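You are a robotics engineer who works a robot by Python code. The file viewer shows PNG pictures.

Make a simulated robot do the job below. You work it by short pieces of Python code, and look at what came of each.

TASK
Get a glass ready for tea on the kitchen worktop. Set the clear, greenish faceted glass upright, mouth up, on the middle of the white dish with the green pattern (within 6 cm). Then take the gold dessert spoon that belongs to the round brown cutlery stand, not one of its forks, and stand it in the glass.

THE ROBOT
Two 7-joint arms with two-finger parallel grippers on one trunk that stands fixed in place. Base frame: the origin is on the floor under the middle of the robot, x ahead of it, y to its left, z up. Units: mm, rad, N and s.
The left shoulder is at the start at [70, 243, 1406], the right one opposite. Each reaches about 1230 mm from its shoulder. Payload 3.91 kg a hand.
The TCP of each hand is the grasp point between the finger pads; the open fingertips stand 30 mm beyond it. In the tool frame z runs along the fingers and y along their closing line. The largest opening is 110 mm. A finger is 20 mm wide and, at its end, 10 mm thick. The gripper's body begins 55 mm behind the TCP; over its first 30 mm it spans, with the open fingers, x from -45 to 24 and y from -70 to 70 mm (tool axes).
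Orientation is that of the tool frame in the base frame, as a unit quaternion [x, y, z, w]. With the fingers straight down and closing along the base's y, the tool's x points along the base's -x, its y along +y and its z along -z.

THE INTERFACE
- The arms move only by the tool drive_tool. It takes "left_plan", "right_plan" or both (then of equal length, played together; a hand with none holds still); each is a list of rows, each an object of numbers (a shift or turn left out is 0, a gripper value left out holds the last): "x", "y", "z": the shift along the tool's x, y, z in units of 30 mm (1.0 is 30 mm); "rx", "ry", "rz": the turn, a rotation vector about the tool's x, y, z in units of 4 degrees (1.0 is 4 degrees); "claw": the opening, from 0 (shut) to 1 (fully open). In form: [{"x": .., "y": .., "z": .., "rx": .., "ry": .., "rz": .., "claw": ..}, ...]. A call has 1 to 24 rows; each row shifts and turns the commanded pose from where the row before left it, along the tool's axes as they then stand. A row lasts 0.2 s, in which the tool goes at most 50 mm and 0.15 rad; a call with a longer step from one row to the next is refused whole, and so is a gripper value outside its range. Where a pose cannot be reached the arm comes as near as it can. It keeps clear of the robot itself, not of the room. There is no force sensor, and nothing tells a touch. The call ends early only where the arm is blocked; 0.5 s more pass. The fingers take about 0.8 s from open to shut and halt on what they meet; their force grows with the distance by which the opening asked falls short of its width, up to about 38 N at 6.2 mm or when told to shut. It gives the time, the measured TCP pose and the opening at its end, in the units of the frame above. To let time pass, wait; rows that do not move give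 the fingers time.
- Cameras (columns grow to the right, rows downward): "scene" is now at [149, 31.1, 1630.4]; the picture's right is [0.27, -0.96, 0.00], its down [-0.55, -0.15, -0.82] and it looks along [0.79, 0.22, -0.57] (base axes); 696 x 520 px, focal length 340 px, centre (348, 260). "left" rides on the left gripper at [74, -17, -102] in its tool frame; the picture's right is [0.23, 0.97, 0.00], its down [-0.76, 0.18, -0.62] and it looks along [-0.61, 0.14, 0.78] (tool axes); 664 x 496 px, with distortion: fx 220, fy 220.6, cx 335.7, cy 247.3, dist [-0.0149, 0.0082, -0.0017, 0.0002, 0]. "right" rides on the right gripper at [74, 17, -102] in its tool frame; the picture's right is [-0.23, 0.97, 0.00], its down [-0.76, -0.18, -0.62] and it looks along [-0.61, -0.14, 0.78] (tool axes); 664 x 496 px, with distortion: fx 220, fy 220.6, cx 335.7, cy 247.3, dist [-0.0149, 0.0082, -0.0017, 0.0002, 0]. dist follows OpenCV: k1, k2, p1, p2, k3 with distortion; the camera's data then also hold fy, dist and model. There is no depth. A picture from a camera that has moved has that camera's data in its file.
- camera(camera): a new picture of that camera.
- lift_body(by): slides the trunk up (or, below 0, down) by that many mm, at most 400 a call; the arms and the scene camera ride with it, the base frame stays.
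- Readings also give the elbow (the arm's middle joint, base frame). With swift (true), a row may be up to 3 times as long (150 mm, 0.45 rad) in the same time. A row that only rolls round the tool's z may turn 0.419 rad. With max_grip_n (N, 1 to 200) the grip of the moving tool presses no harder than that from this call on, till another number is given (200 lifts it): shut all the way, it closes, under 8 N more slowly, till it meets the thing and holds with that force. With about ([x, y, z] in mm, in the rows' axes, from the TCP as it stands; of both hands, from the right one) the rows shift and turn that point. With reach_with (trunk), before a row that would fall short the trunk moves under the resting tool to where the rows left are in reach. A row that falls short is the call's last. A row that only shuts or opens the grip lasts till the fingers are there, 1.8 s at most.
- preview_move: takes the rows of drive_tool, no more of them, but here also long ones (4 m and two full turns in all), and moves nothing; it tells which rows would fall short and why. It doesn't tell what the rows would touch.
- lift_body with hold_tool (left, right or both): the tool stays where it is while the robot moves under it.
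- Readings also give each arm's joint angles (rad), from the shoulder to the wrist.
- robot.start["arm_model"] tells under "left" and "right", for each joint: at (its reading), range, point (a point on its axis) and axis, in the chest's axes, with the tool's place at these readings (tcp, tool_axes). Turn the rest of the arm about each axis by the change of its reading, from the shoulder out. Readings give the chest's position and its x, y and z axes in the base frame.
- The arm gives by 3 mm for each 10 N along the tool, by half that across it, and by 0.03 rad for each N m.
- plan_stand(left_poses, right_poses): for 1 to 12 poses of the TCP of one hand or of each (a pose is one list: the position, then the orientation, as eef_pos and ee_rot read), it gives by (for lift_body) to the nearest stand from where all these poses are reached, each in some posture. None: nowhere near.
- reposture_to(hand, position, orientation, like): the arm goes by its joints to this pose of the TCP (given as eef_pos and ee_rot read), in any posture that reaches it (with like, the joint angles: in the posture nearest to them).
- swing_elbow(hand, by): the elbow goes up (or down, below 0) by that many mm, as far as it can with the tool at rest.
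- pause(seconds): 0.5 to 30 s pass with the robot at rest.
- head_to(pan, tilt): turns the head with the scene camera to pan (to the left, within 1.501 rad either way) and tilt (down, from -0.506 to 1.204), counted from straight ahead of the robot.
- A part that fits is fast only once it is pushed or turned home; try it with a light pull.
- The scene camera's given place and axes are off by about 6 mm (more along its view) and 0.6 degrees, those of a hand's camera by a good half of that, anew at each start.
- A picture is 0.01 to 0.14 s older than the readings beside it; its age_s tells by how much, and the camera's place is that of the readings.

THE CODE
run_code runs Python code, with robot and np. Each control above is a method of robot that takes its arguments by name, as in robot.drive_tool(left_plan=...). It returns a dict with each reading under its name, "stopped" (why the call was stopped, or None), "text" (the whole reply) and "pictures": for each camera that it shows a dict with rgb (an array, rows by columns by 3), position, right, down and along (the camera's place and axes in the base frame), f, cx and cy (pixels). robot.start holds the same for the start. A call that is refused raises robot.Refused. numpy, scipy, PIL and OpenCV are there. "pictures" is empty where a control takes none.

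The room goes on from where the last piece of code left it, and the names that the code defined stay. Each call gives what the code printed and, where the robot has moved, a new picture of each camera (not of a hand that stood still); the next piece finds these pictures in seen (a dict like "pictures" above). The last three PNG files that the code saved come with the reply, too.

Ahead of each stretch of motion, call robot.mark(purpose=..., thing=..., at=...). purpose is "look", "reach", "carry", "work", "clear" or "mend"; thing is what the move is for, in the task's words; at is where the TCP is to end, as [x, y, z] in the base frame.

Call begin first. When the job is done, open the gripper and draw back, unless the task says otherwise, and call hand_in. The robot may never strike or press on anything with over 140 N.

Request:
begin()

```text
The code runs in /workdir/runs/start0.
clock: 0.0
left_eef_pos: [443.1, 589.3, 1341.9]
left_ee_rot: [-0.001, 1.0, 0.001, 0.0]
left_width: 110.1
left_joint angles: [0.506, 2.129, -0.546, 2.251, 1.97, -1.293, 0.339]
left_elbow: [-32.3, 712.1, 1655.7]
right_eef_pos: [543.1, 32.9, 1365.4]
right_ee_rot: [-0.001, 1.0, 0.0, 0.0]
right_width: 110.2
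right_joint angles: [2.519, 0.305, -2.225, 2.159, 2.3, -0.967, 1.307]
right_elbow: [393.1, -378.3, 1819.3]
trunk travel left (down, up): [-851.0, 89.0]
chest position: [8.3, 5.6, 1405.7]
chest axes: [[1.0, 0.0, -0.0055], [0.0, 1.0, -0.0038], [0.0055, 0.0038, 1.0]]
head pan, tilt: [0.269, 0.597]
at 0 s; pictures: scene, right, left
```

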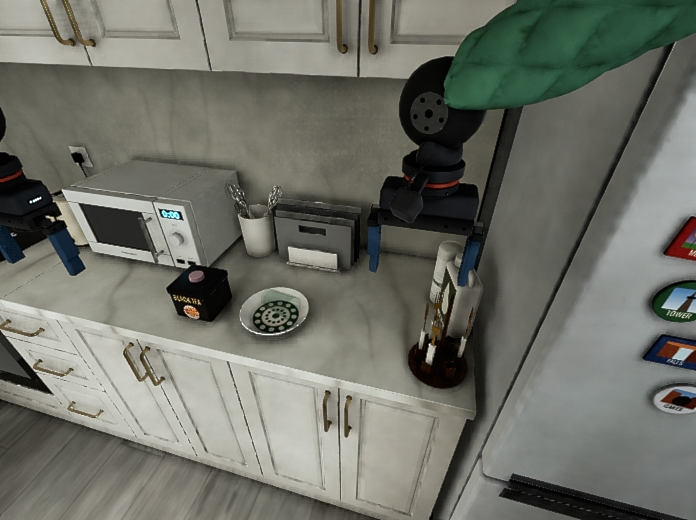

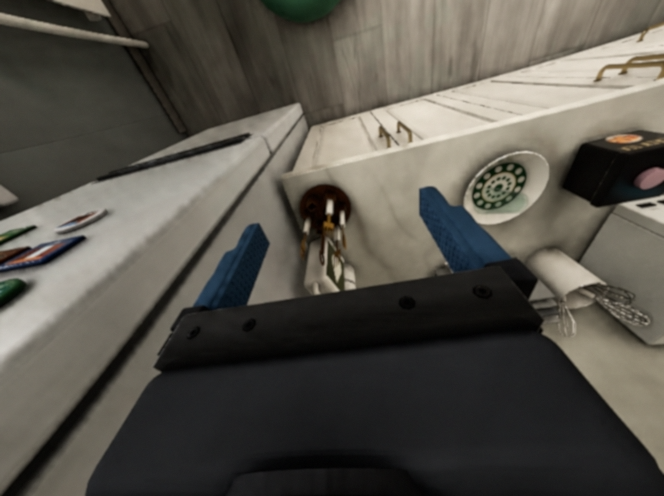

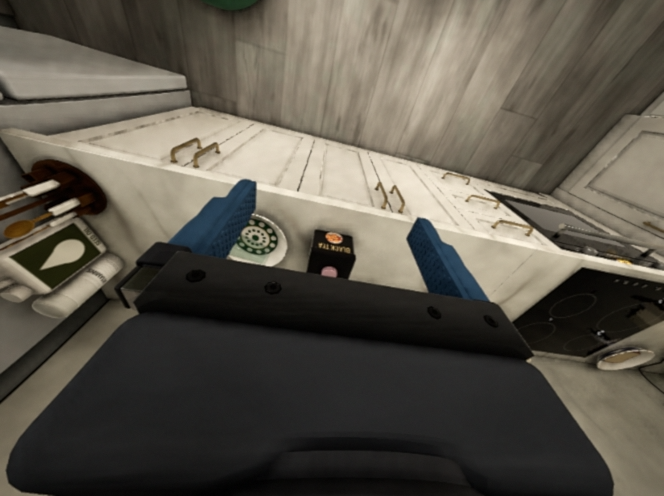

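```python
from PIL import Image
import cv2, json
P = robot.start["pictures"]
for k,v in P.items():
    print(k, {a:(b if a!='rgb' else b.shape) for a,b in v.items()})
print({k:v for k,v in robot.start.items() if k not in('pictures','text')})
def crop(pic, box, s, name):
    im = Image.fromarray(pic['rgb'] if isinstance(pic,dict) else pic).crop(box)
    im = im.resize((int(im.width*s), int(im.height*s)), Image.BICUBIC)
    im.save(name)
crop(P['scene'], (150,160,350,360), 5, 'a.png')
crop(P['scene'], (350,210,520,410), 5, 'b.png')
crop(P['right'], (430,110,664,350), 4, 'c.png')
```

```text
scene {'position': array([ 149. ,   31.1, 1630.4]), 'right': array([ 0.2662, -0.9639,  0.0022]), 'down': array([-0.5458, -0.1526, -0.8239]), 'along': array([ 0.7945,  0.2181, -0.5668]), 'f': 340.0, 'cx': 348.0, 'cy': 260.0, 'age_s': 0.025, 'rgb': (520, 696, 3)}
right {'position': array([ 468.5,   49.5, 1465.1]), 'right': array([ 2.272e-01,  9.739e-01, -2.000e-04]), 'down': array([ 0.7608, -0.1774,  0.6243]), 'along': array([ 0.608 , -0.142 , -0.7811]), 'f': 220.0, 'cx': 335.7, 'cy': 247.3, 'fy': 220.6, 'dist': array([-0.0149,  0.0082, -0.0017,  0.0002,  0.    ]), 'model': 'radial', 'age_s': 0.02, 'rgb': (496, 664, 3)}
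left {'position': array([ 369. ,  572.2, 1442.9]), 'right': array([-0.226 ,  0.9742, -0.0015]), 'down': array([0.7632, 0.178 , 0.6211]), 'along': array([ 0.6053,  0.1392, -0.7837]), 'f': 220.0, 'cx': 335.7, 'cy': 247.3, 'fy': 220.6, 'dist': array([-0.0149,  0.0082, -0.0017,  0.0002,  0.    ]), 'model': 'radial', 'age_s': 0.023, 'rgb': (496, 664, 3)}
{'stopped': None, 'clock': 0.0, 'left_eef_pos': [443.1, 589.3, 1341.9], 'left_ee_rot': [-0.001, 1.0, 0.001, 0.0], 'left_width': 110.1, 'left_joint angles': [0.506, 2.129, -0.546, 2.251, 1.97, -1.293, 0.339], 'left_elbow': [-32.3, 712.1, 1655.7], 'right_eef_pos': [543.1, 32.9, 1365.4], 'right_ee_rot': [-0.001, 1.0, 0.0, 0.0], 'right_width': 110.2, 'right_joint angles': [2.519, 0.305, -2.225, 2.159, 2.3, -0.967, 1.307], 'right_elbow': [393.1, -378.3, 1819.3], 'trunk travel left (down, up)': [-851.0, 89.0], 'chest position': [8.3, 5.6, 1405.7], 'chest axes': [[1.0, 0.0, -0.0055], [0.0, 1.0, -0.0038], [0.0055, 0.0038, 1.0]], 'head pan, tilt': [0.269, 0.597], 'arm_model': {'left': {'at': [0.50545, 2.12965, -0.54716, 2.25095, 1.96995, -1.29399, 0.33859], 'range': [[-1.15192, 2.96706], [-0.40143, 2.56563], [-2.56563, 2.56563], [0.03491, 2.51327], [-2.86234, 2.86234], [-2.00713, 2.00713], [-3.00197, 3.00197]], 'point': [[62.2, 150.5, 1.7], [62.2, 237.1, 2.0], [20.2, 374.4, 77.5], [-42.3, 704.9, 255.1], [118.0, 685.0, 226.8], [426.9, 577.2, 136.3], [427.4, 577.6, 81.3]], 'axis': [[0.0, -1.0, -0.0038], [0.8722, -0.0018, 0.4891], [0.2593, -0.8461, -0.4657], [-0.0997, 0.4562, -0.8843], [-0.91, 0.3177, 0.2665], [-0.3321, -0.9432, -0.0097], [-0.0099, -0.0068, 0.9999]], 'slides': [False, False, False, False, False, False, False], 'tcp': [428.7, 578.5, -53.7], 'tool_axes': [[-1.0, 0.0001, -0.0099], [0.0001, 1.0, 0.0068], [0.0099, 0.0068, -0.9999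]]}, 'right': {'at': [2.51799, 0.30473, -2.22495, 2.15827, 2.30122, -0.96656, 1.30778], 'range': [[-1.15192, 2.96706], [-0.40143, 2.56563], [-2.56563, 2.56563], [0.03491, 2.51327], [-2.86234, 2.86234], [-2.00713, 2.00713], [-3.00197, 3.00197]], 'point': [[62.2, -161.2, 0.5], [62.3, -247.9, 0.1], [151.9, -297.0, 126.1], [384.7, -383.6, 414.2], [450.2, -249.8, 345.5], [525.2, 21.2, 155.5], [525.9, 21.6, 100.5]], 'axis': [[0.0, -1.0, -0.0038], [0.815, 0.0022, -0.5794], [0.5527, -0.303, 0.7763], [-0.541, 0.5781, 0.6108], [0.2212, 0.7985, -0.5599], [0.9654, -0.2607, 0.0096], [0.0118, 0.0071, -0.9999]], 'slides': [False, False, False, False, False, False, False], 'tcp': [527.5, 22.6, -34.5], 'tool_axes': [[-0.9999, 0.0008, -0.0118], [0.0007, 1.0, 0.0071], [0.0118, 0.0071, -0.9999]]}}}
at 0 s; pictures: a.png, b.png, c.png
```

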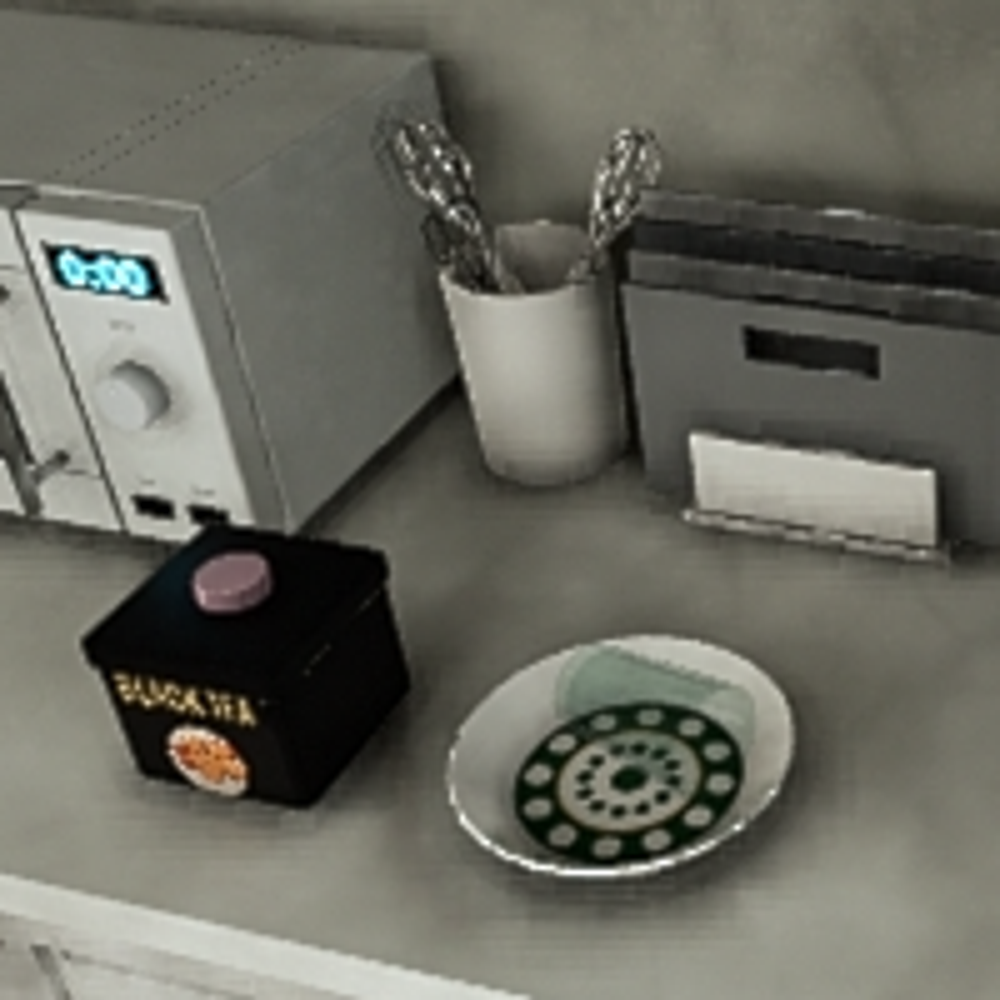

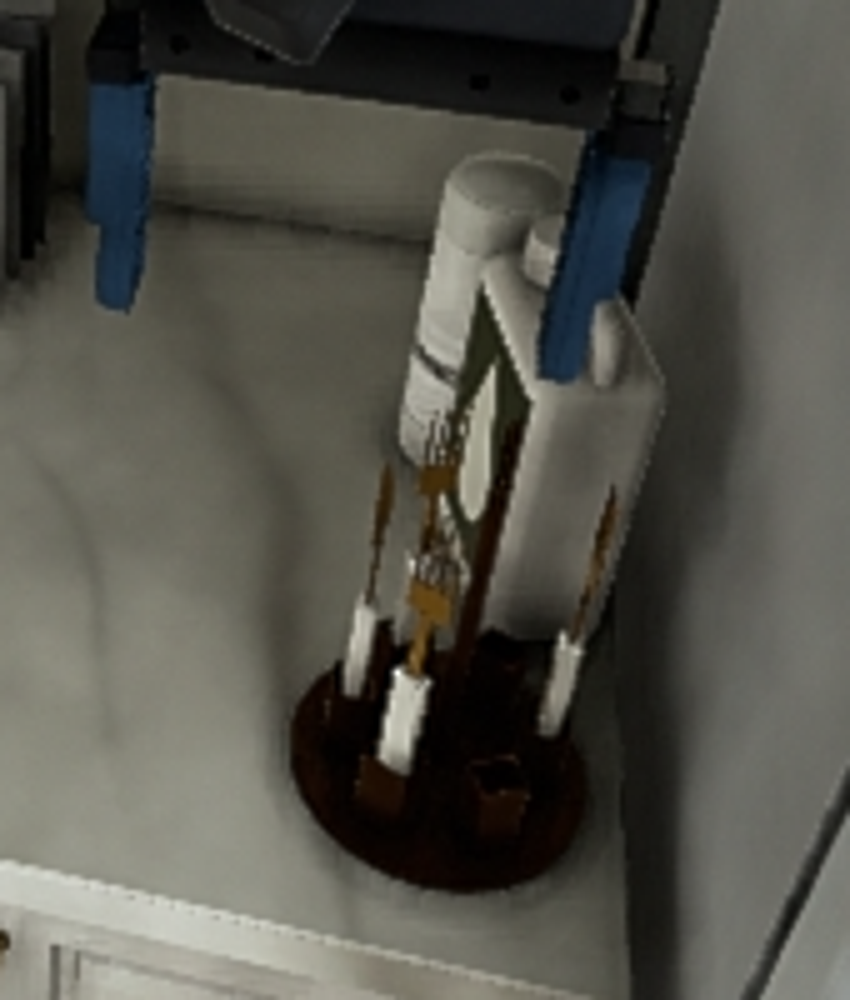

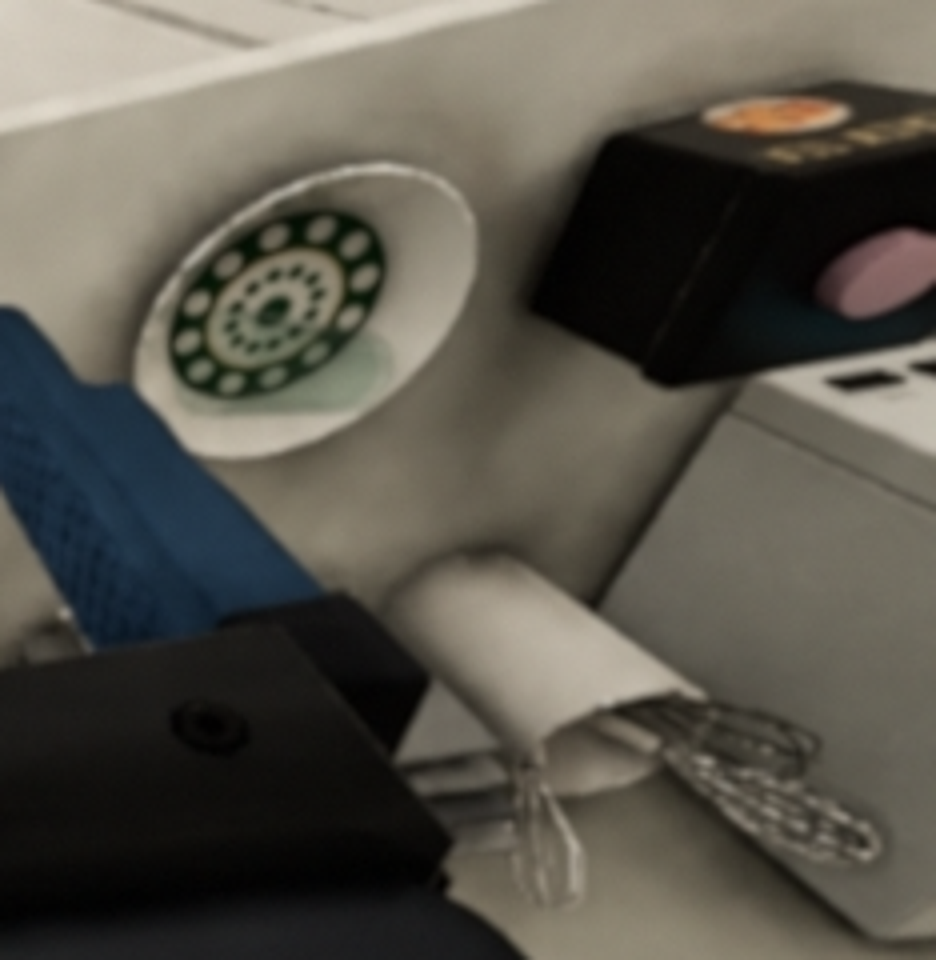

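```python
def grab(cam, n=4):
    ims=[]; 
    for i in range(n):
        r=robot.camera(camera=cam); p=r['pictures'][cam]; ims.append(p['rgb'].astype(float))
    q=dict(p); q['rgb']=np.clip(np.mean(ims,0),0,255).round().astype(np.uint8); q['fl']=np.mean(ims,0)
    return q
S0=grab('scene',6); R0=grab('right',6); L0=grab('left',6)
def crop(pic, box, s, name, gain=1.0, gamma=1.0, grid=0):
    a = pic['rgb'] if isinstance(pic,dict) else pic
    a = (np.clip((a/255.0*gain),0,1)**gamma*255).astype(np.uint8)
    im = Image.fromarray(a).crop(box)
    im = im.resize((int(im.width*s), int(im.height*s)), Image.BICUBIC)
    if grid:
        from PIL import ImageDraw
        d=ImageDraw.Draw(im)
        for x in range((box[0]//grid+1)*grid, box[2], grid):
            X=(x-box[0]+0.5)*s; d.line([(X,0),(X,8)],fill=(255,0,0)); d.text((X+2,8),str(x),fill=(255,255,0))
        for y in range((box[1]//grid+1)*grid, box[3], grid):
            Y=(y-box[1]+0.5)*s; d.line([(0,Y),(8,Y)],fill=(255,0,0)); d.text((10,Y-5),str(y),fill=(255,255,0))
    im.save(name)
crop(S0,(232,275,318,345),12,'a.png',1.4,1.0,10)
crop(R0,(455,140,560,235),10,'b.png',1.2,1.0,10)
crop(L0,(0,130,300,330),4,'c.png',1.2,0.9,20)
```

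```text
at 0 s; pictures: a.png, b.png, c.png
```

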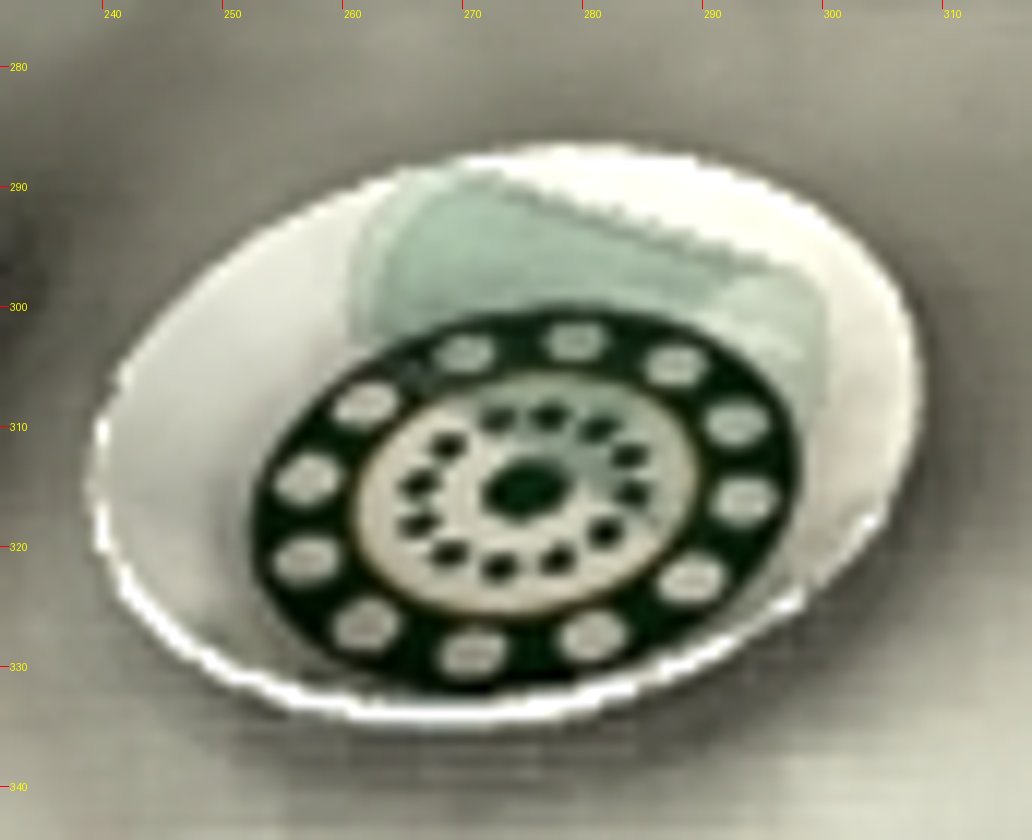

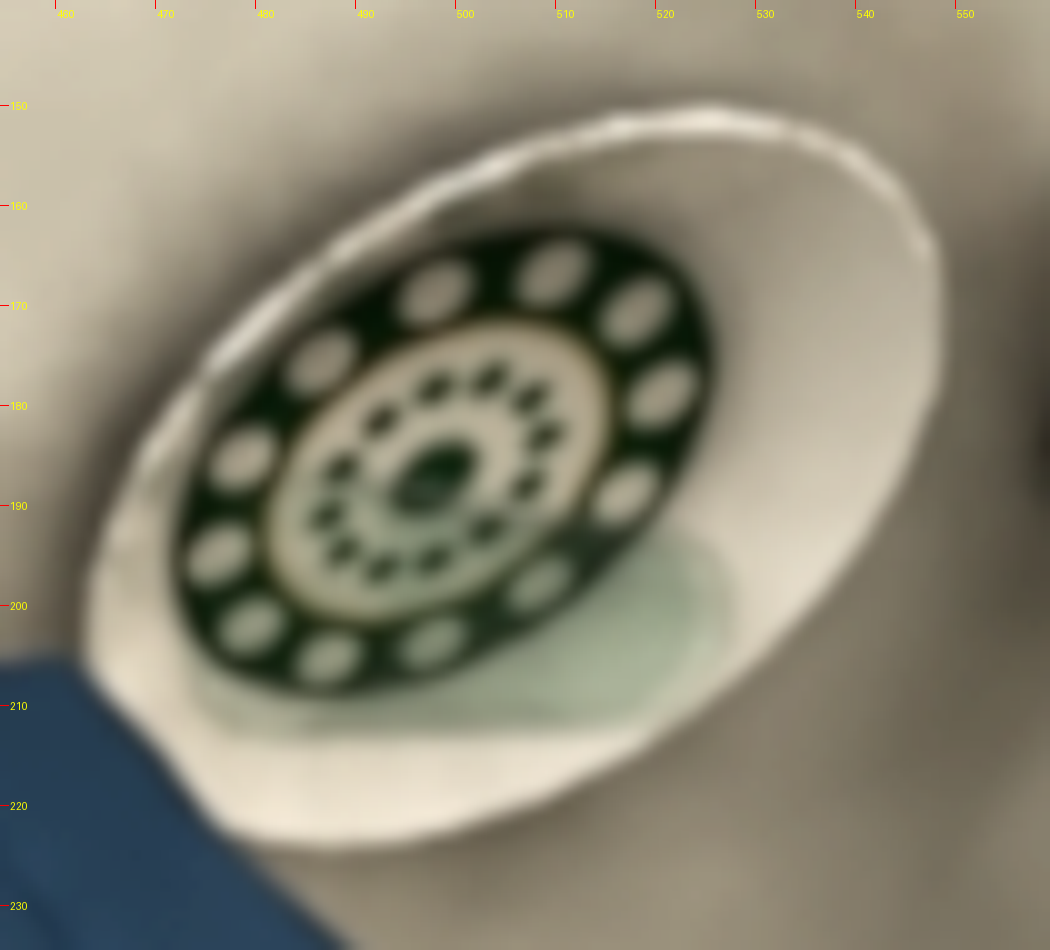

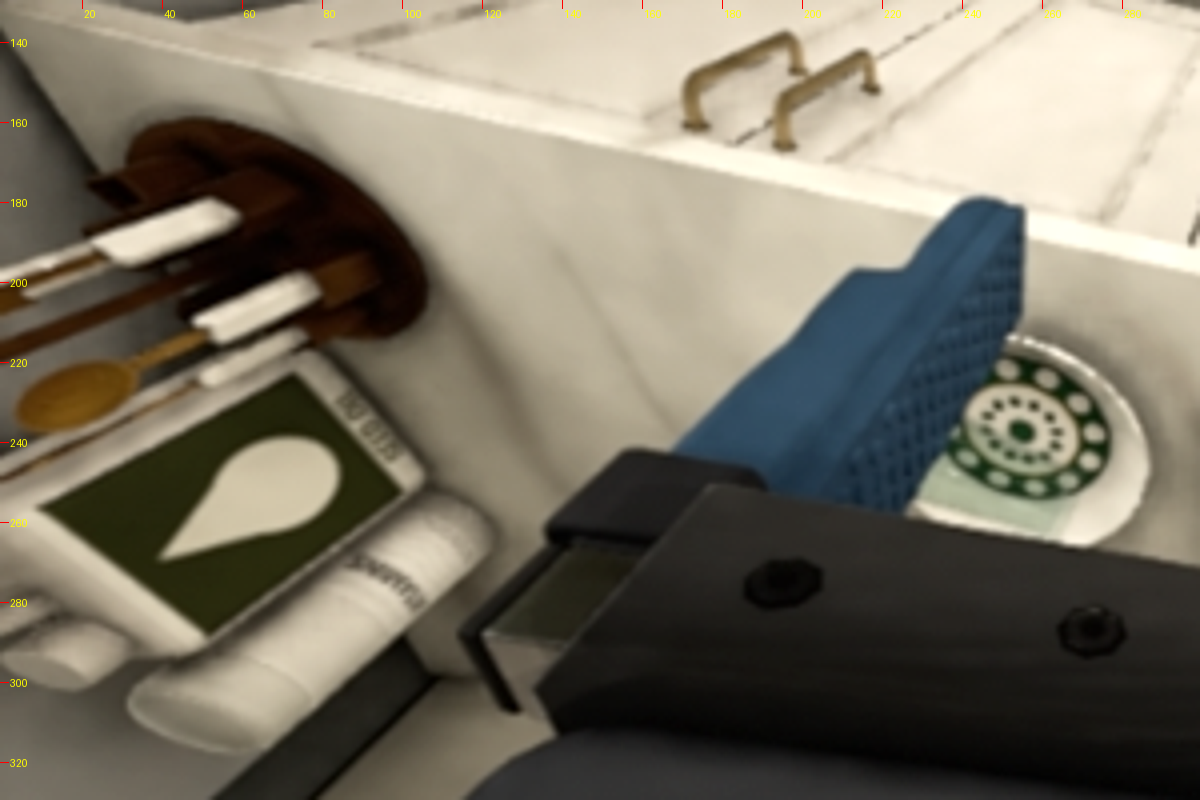

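```python
from scipy.spatial.transform import Rotation as Rot
from scipy.optimize import least_squares
np.set_printoptions(precision=2, suppress=True, linewidth=160)
def Kd(p):
    K=np.array([[p['f'],0,p['cx']],[0,p.get('fy',p['f']),p['cy']],[0,0,1.]]); d=np.array(p.get('dist',np.zeros(5)),float); return K,d
def Rc(p): return np.array([p['right'],p['down'],p['along']]).T
def ray(p,uv):
    K,d=Kd(p); n=cv2.undistortPoints(np.array([[uv]],float),K,d)[0,0]
    v=Rc(p)@np.array([n[0],n[1],1]); return np.array(p['position'],float), v/np.linalg.norm(v)
def proj(p,X):
    K,d=Kd(p); X=np.atleast_2d(np.array(X,float)); Xc=(X-p['position'])@Rc(p)
    return cv2.projectPoints(Xc,np.zeros(3),np.zeros(3),K,d)[0][:,0]
def tri(*obs):
    A=np.zeros((3,3));b=np.zeros(3)
    for p,uv in obs:
        o,v=ray(p,uv); M=np.eye(3)-np.outer(v,v); A+=M; b+=M@o
    X=np.linalg.solve(A,b)
    return X,[ (proj(p,X)[0]-np.array(uv)).round(1) for p,uv in obs]
def onz(p,uv,z):
    o,v=ray(p,uv); return o+v*(z-o[2])/v[2]
print('dish centre',tri((S0,(275.3,315.3)),(R0,(498.1,187.3)),(L0,(254.8,236.8))))
print(tri((S0,(275.3,315.3)),(R0,(498.1,187.3))), tri((R0,(498.1,187.3)),(L0,(254.8,236.8))))
crop(S0,(395,270,495,400),8,'a.png',1.6,0.7,10)
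crop(R0,(270,160,380,300),8,'b.png',1.3,0.7,10)
crop(L0,(210,195,300,280),11,'c.png',1.0,1.5,10)
```

```text
dish centre (array([798.96, 424.04, 916.09]), [array([2.7, 3.4]), array([ 4.7, -0.3]), array([-0.1,  1.9])])
(array([807.76, 429.77, 909.02]), [array([2.5, 2.7]), array([4.6, 1.2])]) (array([803.91, 420.54, 902.78]), [array([-0.1, -0.4]), array([-0. ,  0.3])])
at 0 s; pictures: a.png, b.png, c.png
```

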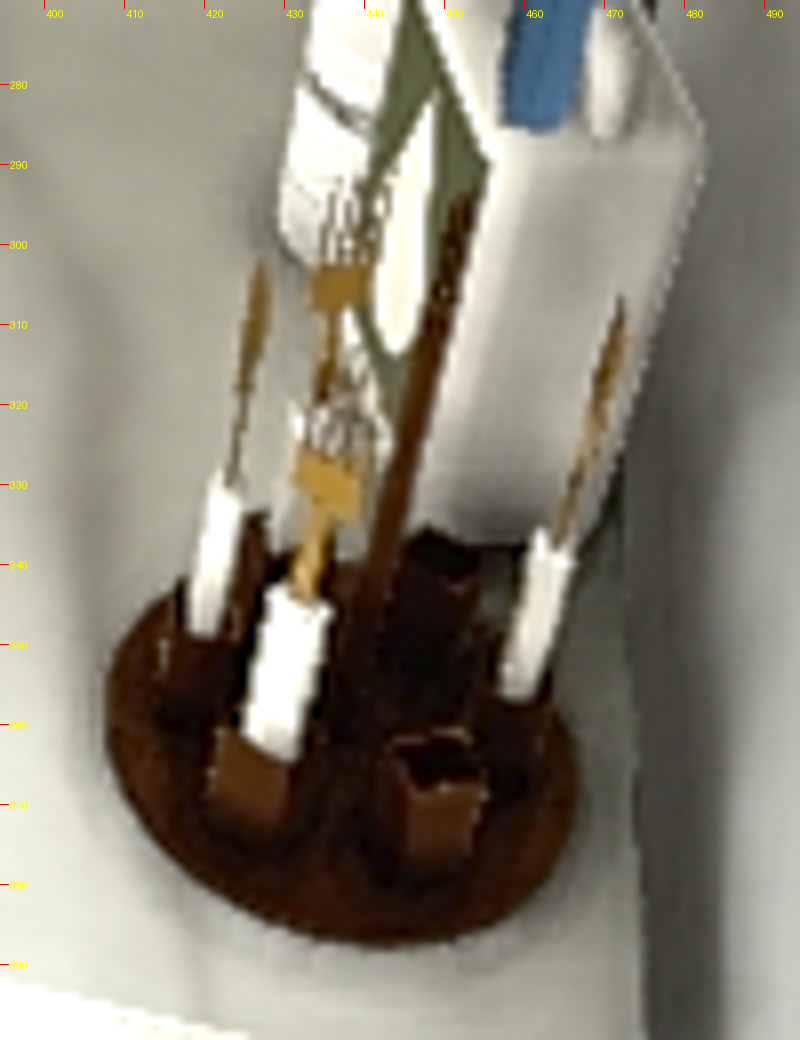

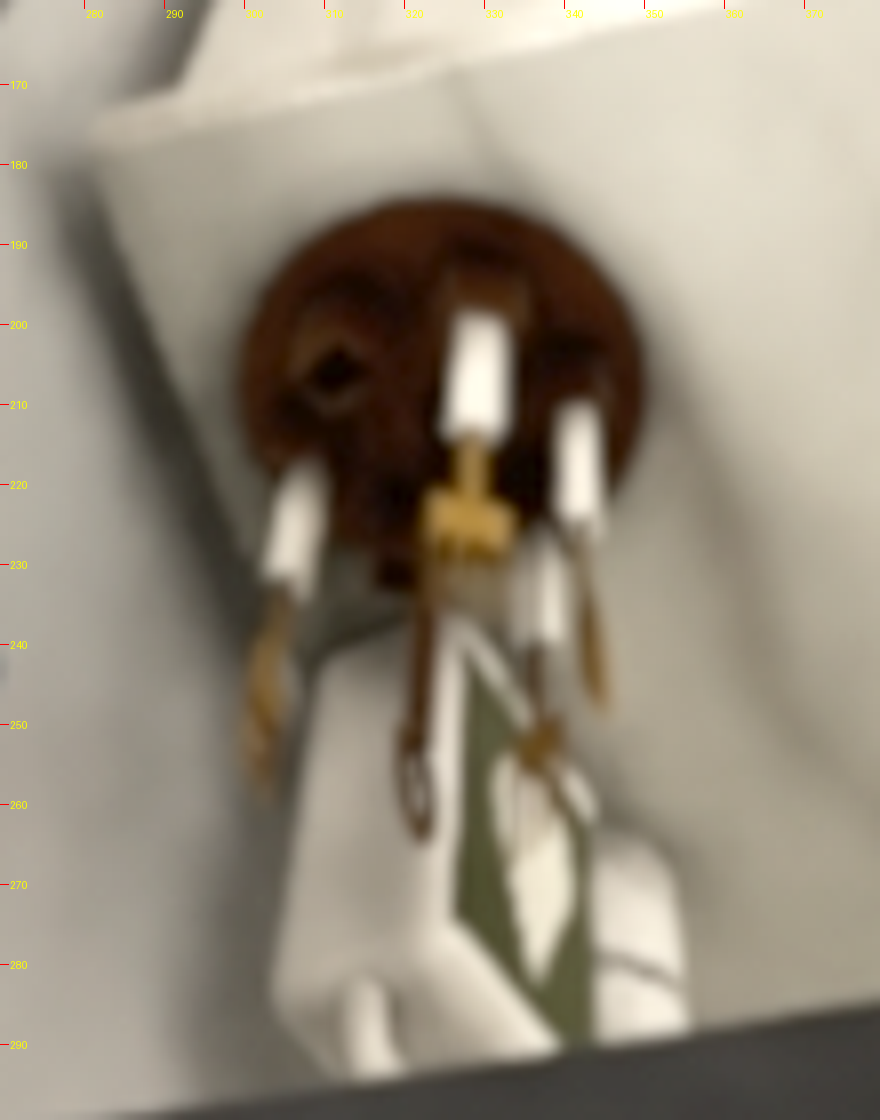

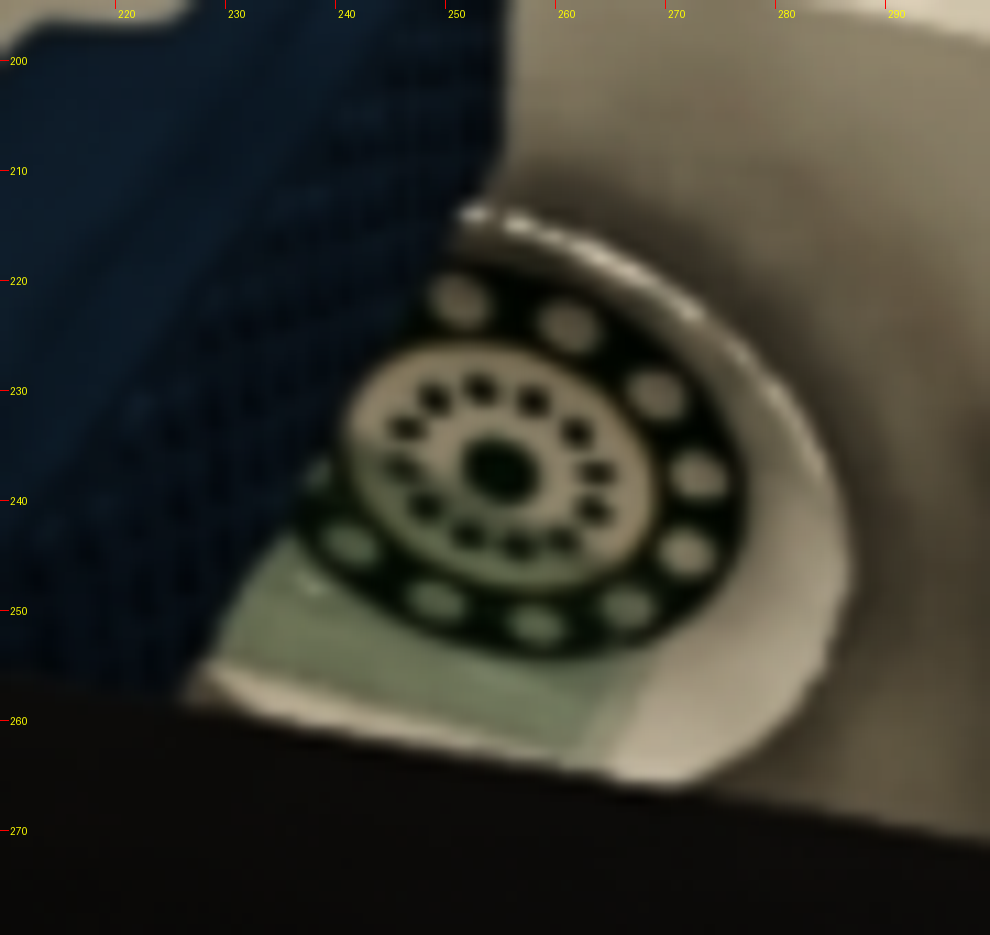

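```python
crop(S0,(100,180,380,450),4,'a.png',1.3,0.8,20)
crop(R0,(360,20,664,350),3.5,'b.png',1.1,0.9,20)
crop(L0,(150,120,430,300),4,'c.png',1.0,0.9,20)
```

```text
at 0 s; pictures: a.png, b.png, c.png
```

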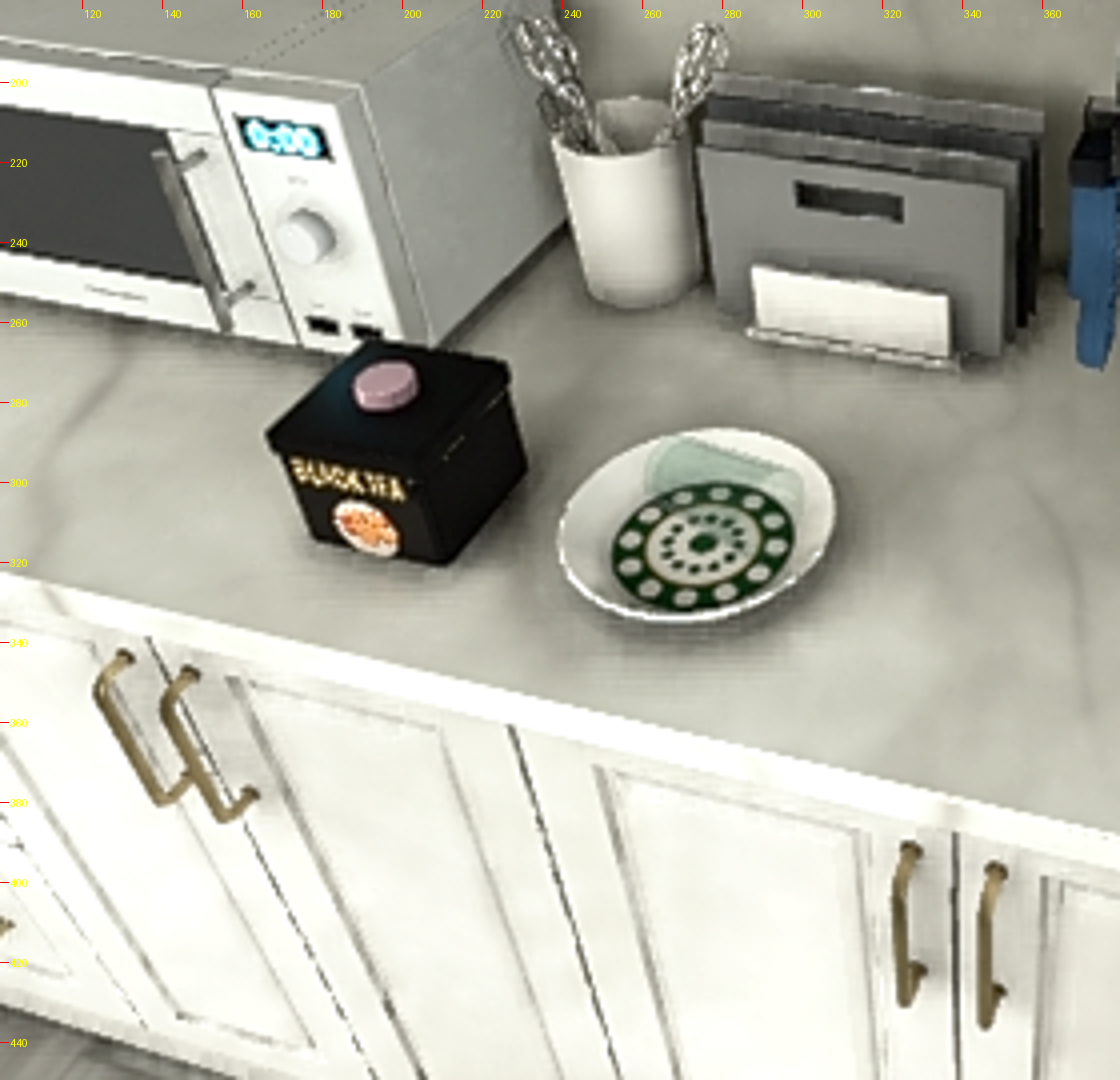

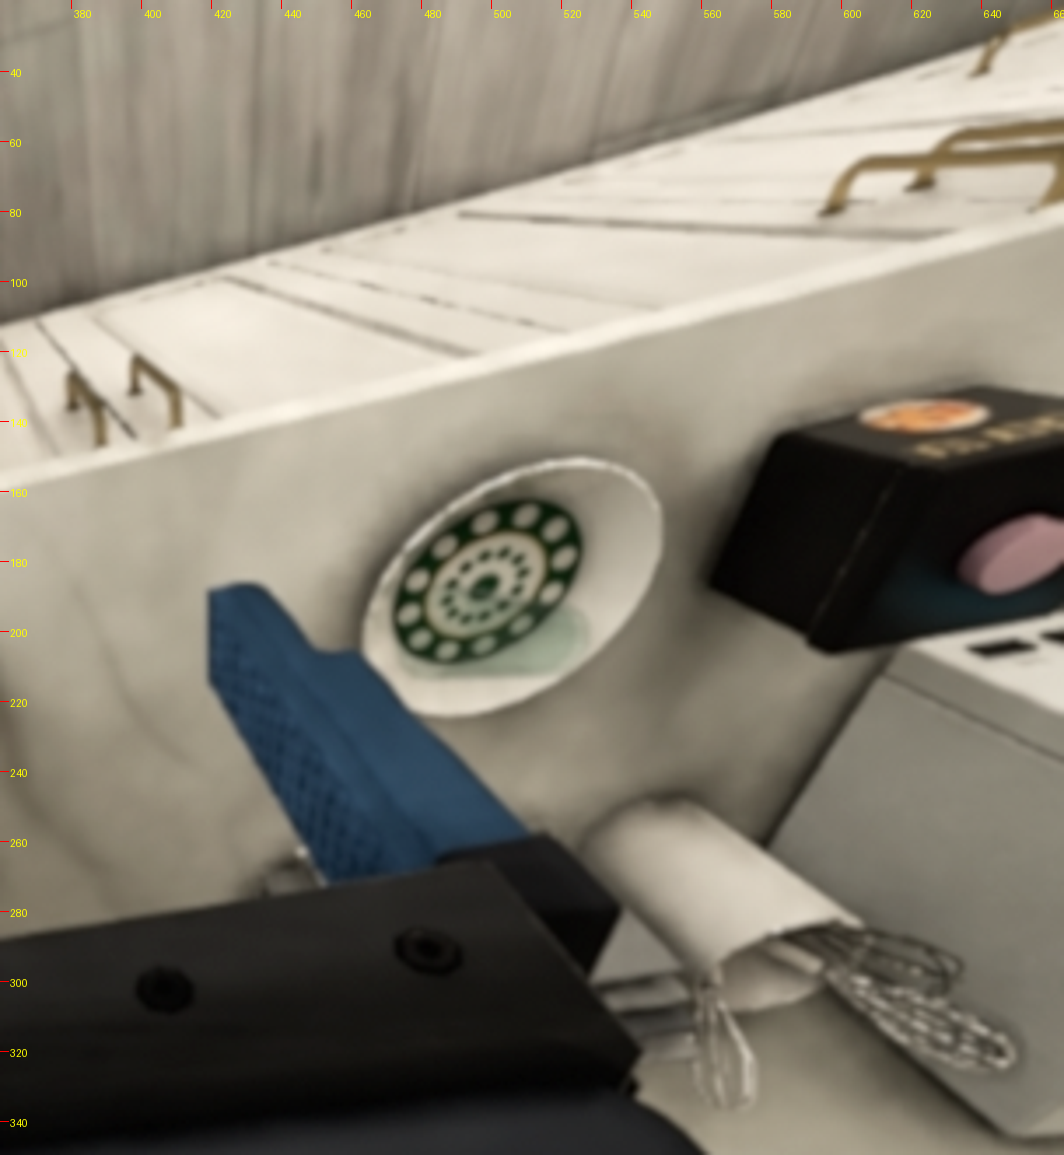

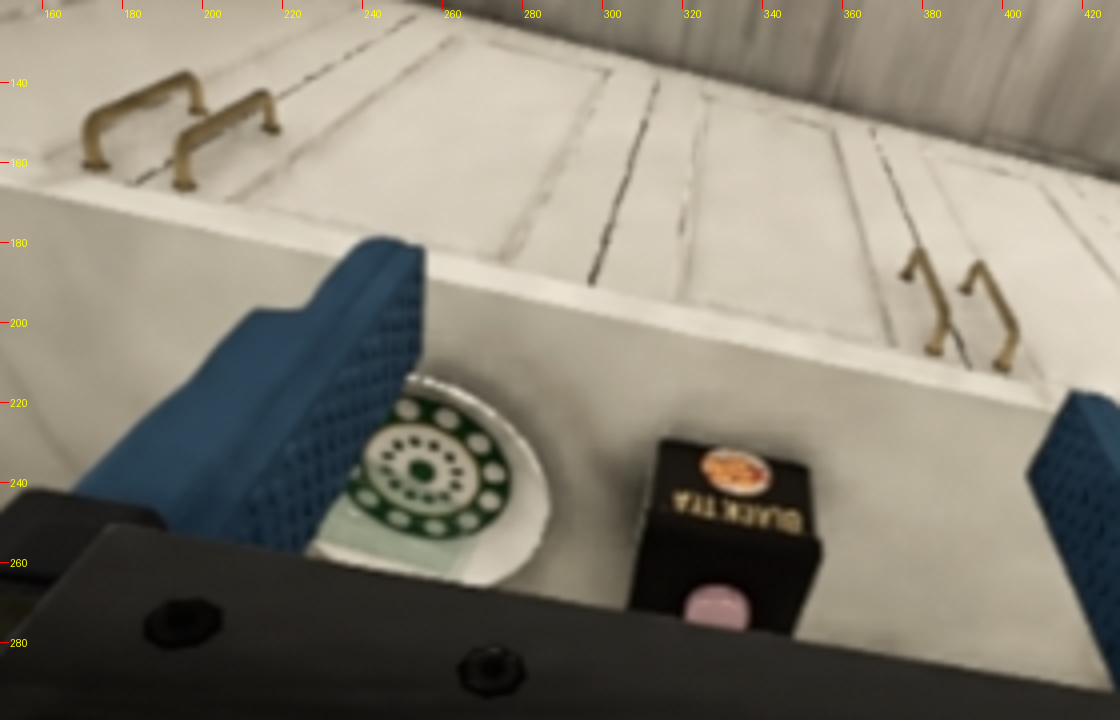

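```python
pics={'S0':('scene',S0),'R0':('right',R0),'L0':('left',L0)}
obs={
'H1t':{'S0':(348.3,397.3),'R0':(388.1,146.4),'L0':(173.5,160.8)},
'H1b':{'S0':(348.8,427.8),'R0':(380.1,135.5),'L0':(199,147)},
'H2t':{'S0':(327.3,392),'R0':(410.1,140.9),'L0':(195.8,166)},
'H2b':{'S0':(328.8,422.5),'R0':(398.1,130.9),'L0':(217.5,151.5)},
'H3t':{'S0':(146.8,348),'L0':(383,207.3)},
'H3b':{'S0':(162,378.3),'R0':(596.9,80.1),'L0':(376,188.3)},
'H4t':{'S0':(130.8,344),'L0':(400,211)},
'H4b':{'R0':(622.4,72.6),'L0':(391,192)},
'logo':{'S0':(191,311.5),'R0':(624.1,138.1),'L0':(333.8,237.3)},
'dish':{'S0':(275.3,315.3),'R0':(498.1,187.3),'L0':(255,237.4)},
'sp_h':{'S0':(422.7,330),'R0':(342,225.5),'L0':(49,210.5)},
'sp_tip':{'S0':(427,301.5),'R0':(344.7,248.5),'L0':(3.5,233)},
}
cams=['scene','right','left']
CAL={c:np.zeros(6) for c in cams}
def corr(p,e):
    q=dict(p); R=Rc(p); U,_,Vt=np.linalg.svd(R); R=U@Vt
    q['position']=np.array(p['position'])+R@e[:3]; R2=R@Rot.from_rotvec(e[3:]).as_matrix()
    q['right'],q['down'],q['along']=R2.T; return q
def BA(verbose=True, extra=None):
    names=list(obs); 
    X0=[tri(*[(pics[k][1],uv) for k,uv in obs[n].items()])[0] for n in names]
    pk=list(pics)
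    def unpack(x):
        cal={c:x[6*i:6*i+6]*np.r_[1,1,1,.001,.001,.001] for i,c in enumerate(cams)}
        pe={k:x[18+6*i:24+6*i]*np.r_[1,1,1,.001,.001,.001] for i,k in enumerate(pk)}
        X=x[18+6*len(pk):].reshape(-1,3)
        return cal,pe,X
    def res(x):
        cal,pe,X=unpack(x); r=[]
        C={k:corr(pics[k][1],cal[pics[k][0]]+pe[k]) for k in pk}
        for n,Xi in zip(names,X):
            for k,uv in obs[n].items(): r+=list((proj(C[k],Xi)[0]-uv)/0.5)
        for c in cams:
            sg=np.r_[4,4,6,.007,.007,.007] if c=='scene' else np.r_[2.2,2.2,3,.004,.004,.004]
            r+=list(cal[c]/sg)
        for k in pk: r+=list(pe[k]/np.r_[.5,.5,.5,.0015,.0015,.0015])
        if extra: r+=list(extra(C,dict(zip(names,X))))
        return np.array(r)
    s=least_squares(res,np.r_[np.zeros(18+6*len(pk)),np.ravel(X0)],loss='soft_l1',f_scale=2)
    cal,pe,X=unpack(s.x); CAL.update(cal)
    C={k:corr(pics[k][1],cal[pics[k][0]]+pe[k]) for k in pk}
    PT=dict(zip(names,X))
    if verbose:
        for c in cams: print(c,cal[c][:3],np.degrees(cal[c][3:]))
        for n in names: print(n,PT[n],{k:(proj(C[k],PT[n])[0]-uv).round(1).tolist() for k,uv in obs[n].items()})
    return C,PT
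C,PT=BA()
# finger tips check
for nm,k,tcp in (('r','S0',(543.1,32.9,1365.4)),('l','S0',(443.1,589.3,1341.9)),('r','R0',(543.1,32.9,1365.4)),('l','L0',(443.1,589.3,1341.9))):
    for sy in (1,-1):
        pts=[np.array(tcp)+[sx*10,sy*yy,-30] for sx in(-1,1) for yy in (55,65)]
        print(nm,k,sy,proj(C[k],pts).round(1).tolist())
crop(S0,(355,190,495,300),8,'a.png',1.5,0.8,10)
crop(S0,(0,170,110,290),8,'b.png',1.5,0.8,10)
crop(R0,(180,170,500,330),4,'c.png',1.5,0.8,10)
```

```text
scene [1.42 6.86 6.99] [-0.43  0.61 -0.06]
right [-0.23 -1.01  1.37] [-0.07  0.1   0.12]
left [ 0.5   2.68 -4.48] [ 0.14 -0.11 -0.43]
H1t [665.97 158.38 804.35] {'S0': [0.2, 0.2], 'R0': [0.6, 0.6], 'L0': [-0.0, -0.5]}
H1b [667.5  156.91 653.51] {'S0': [-0.2, -0.2], 'R0': [-0.4, -0.1], 'L0': [0.1, -0.0]}
H2t [666.62 218.36 803.32] {'S0': [-0.2, 0.2], 'R0': [0.2, 1.0], 'L0': [-0.1, -0.6]}
H2b [667.62 217.51 653.29] {'S0': [-0.0, -0.2], 'R0': [-0.1, -0.0], 'L0': [0.1, -0.2]}
H3t [669.19 798.36 797.37] {'S0': [-0.0, 0.0], 'L0': [-0.0, 0.0]}
H3b [669.   795.66 649.33] {'S0': [0.2, -0.1], 'R0': [-0.1, -0.3], 'L0': [0.1, 0.3]}
H4t [670.13 859.03 795.47] {'S0': [-0.1, 0.1], 'L0': [-0.1, 0.1]}
H4b [668.71 856.07 649.64] {'R0': [-0.0, -0.0], 'L0': [-0.0, 0.1]}
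logo [731.78 648.74 930.51] {'S0': [0.0, 0.0], 'R0': [0.0, 0.0], 'L0': [-0.0, -0.0]}
dish [804.16 419.65 907.33] {'S0': [0.3, -0.0], 'R0': [0.2, 0.1], 'L0': [0.1, -0.3]}
sp_h [ 753.3    -0.99 1016.77] {'S0': [0.1, -0.3], 'R0': [-0.2, -0.7], 'L0': [0.0, 0.3]}
sp_tip [ 756.8     1.79 1102.34] {'S0': [-0.2, 0.4], 'R0': [-0.2, -0.4], 'L0': [-0.1, 1.0]}
r S0 1 [[376.5, 270.0], [369.6, 268.9], [379.2, 262.1], [372.4, 261.0]]
r S0 -1 [[457.3, 283.3], [465.0, 284.5], [457.3, 274.5], [464.8, 275.7]]
l S0 1 [[10.5, 261.3], [5.6, 260.3], [23.6, 254.4], [18.8, 253.4]]
l S0 -1 [[66.9, 272.9], [72.3, 274.0], [78.9, 265.3], [84.1, 266.4]]
r R0 1 [[421.1, 184.9], [438.0, 181.2], [420.8, 213.0], [436.4, 209.9]]
r R0 -1 [[254.6, 220.5], [241.2, 223.3], [266.9, 243.2], [254.4, 245.7]]
l L0 1 [[414.5, 216.8], [427.3, 219.7], [402.8, 239.0], [414.9, 241.5]]
l L0 -1 [[256.2, 181.6], [240.2, 178.0], [255.8, 208.7], [241.1, 205.7]]
at 0 s; pictures: a.png, b.png, c.png
```

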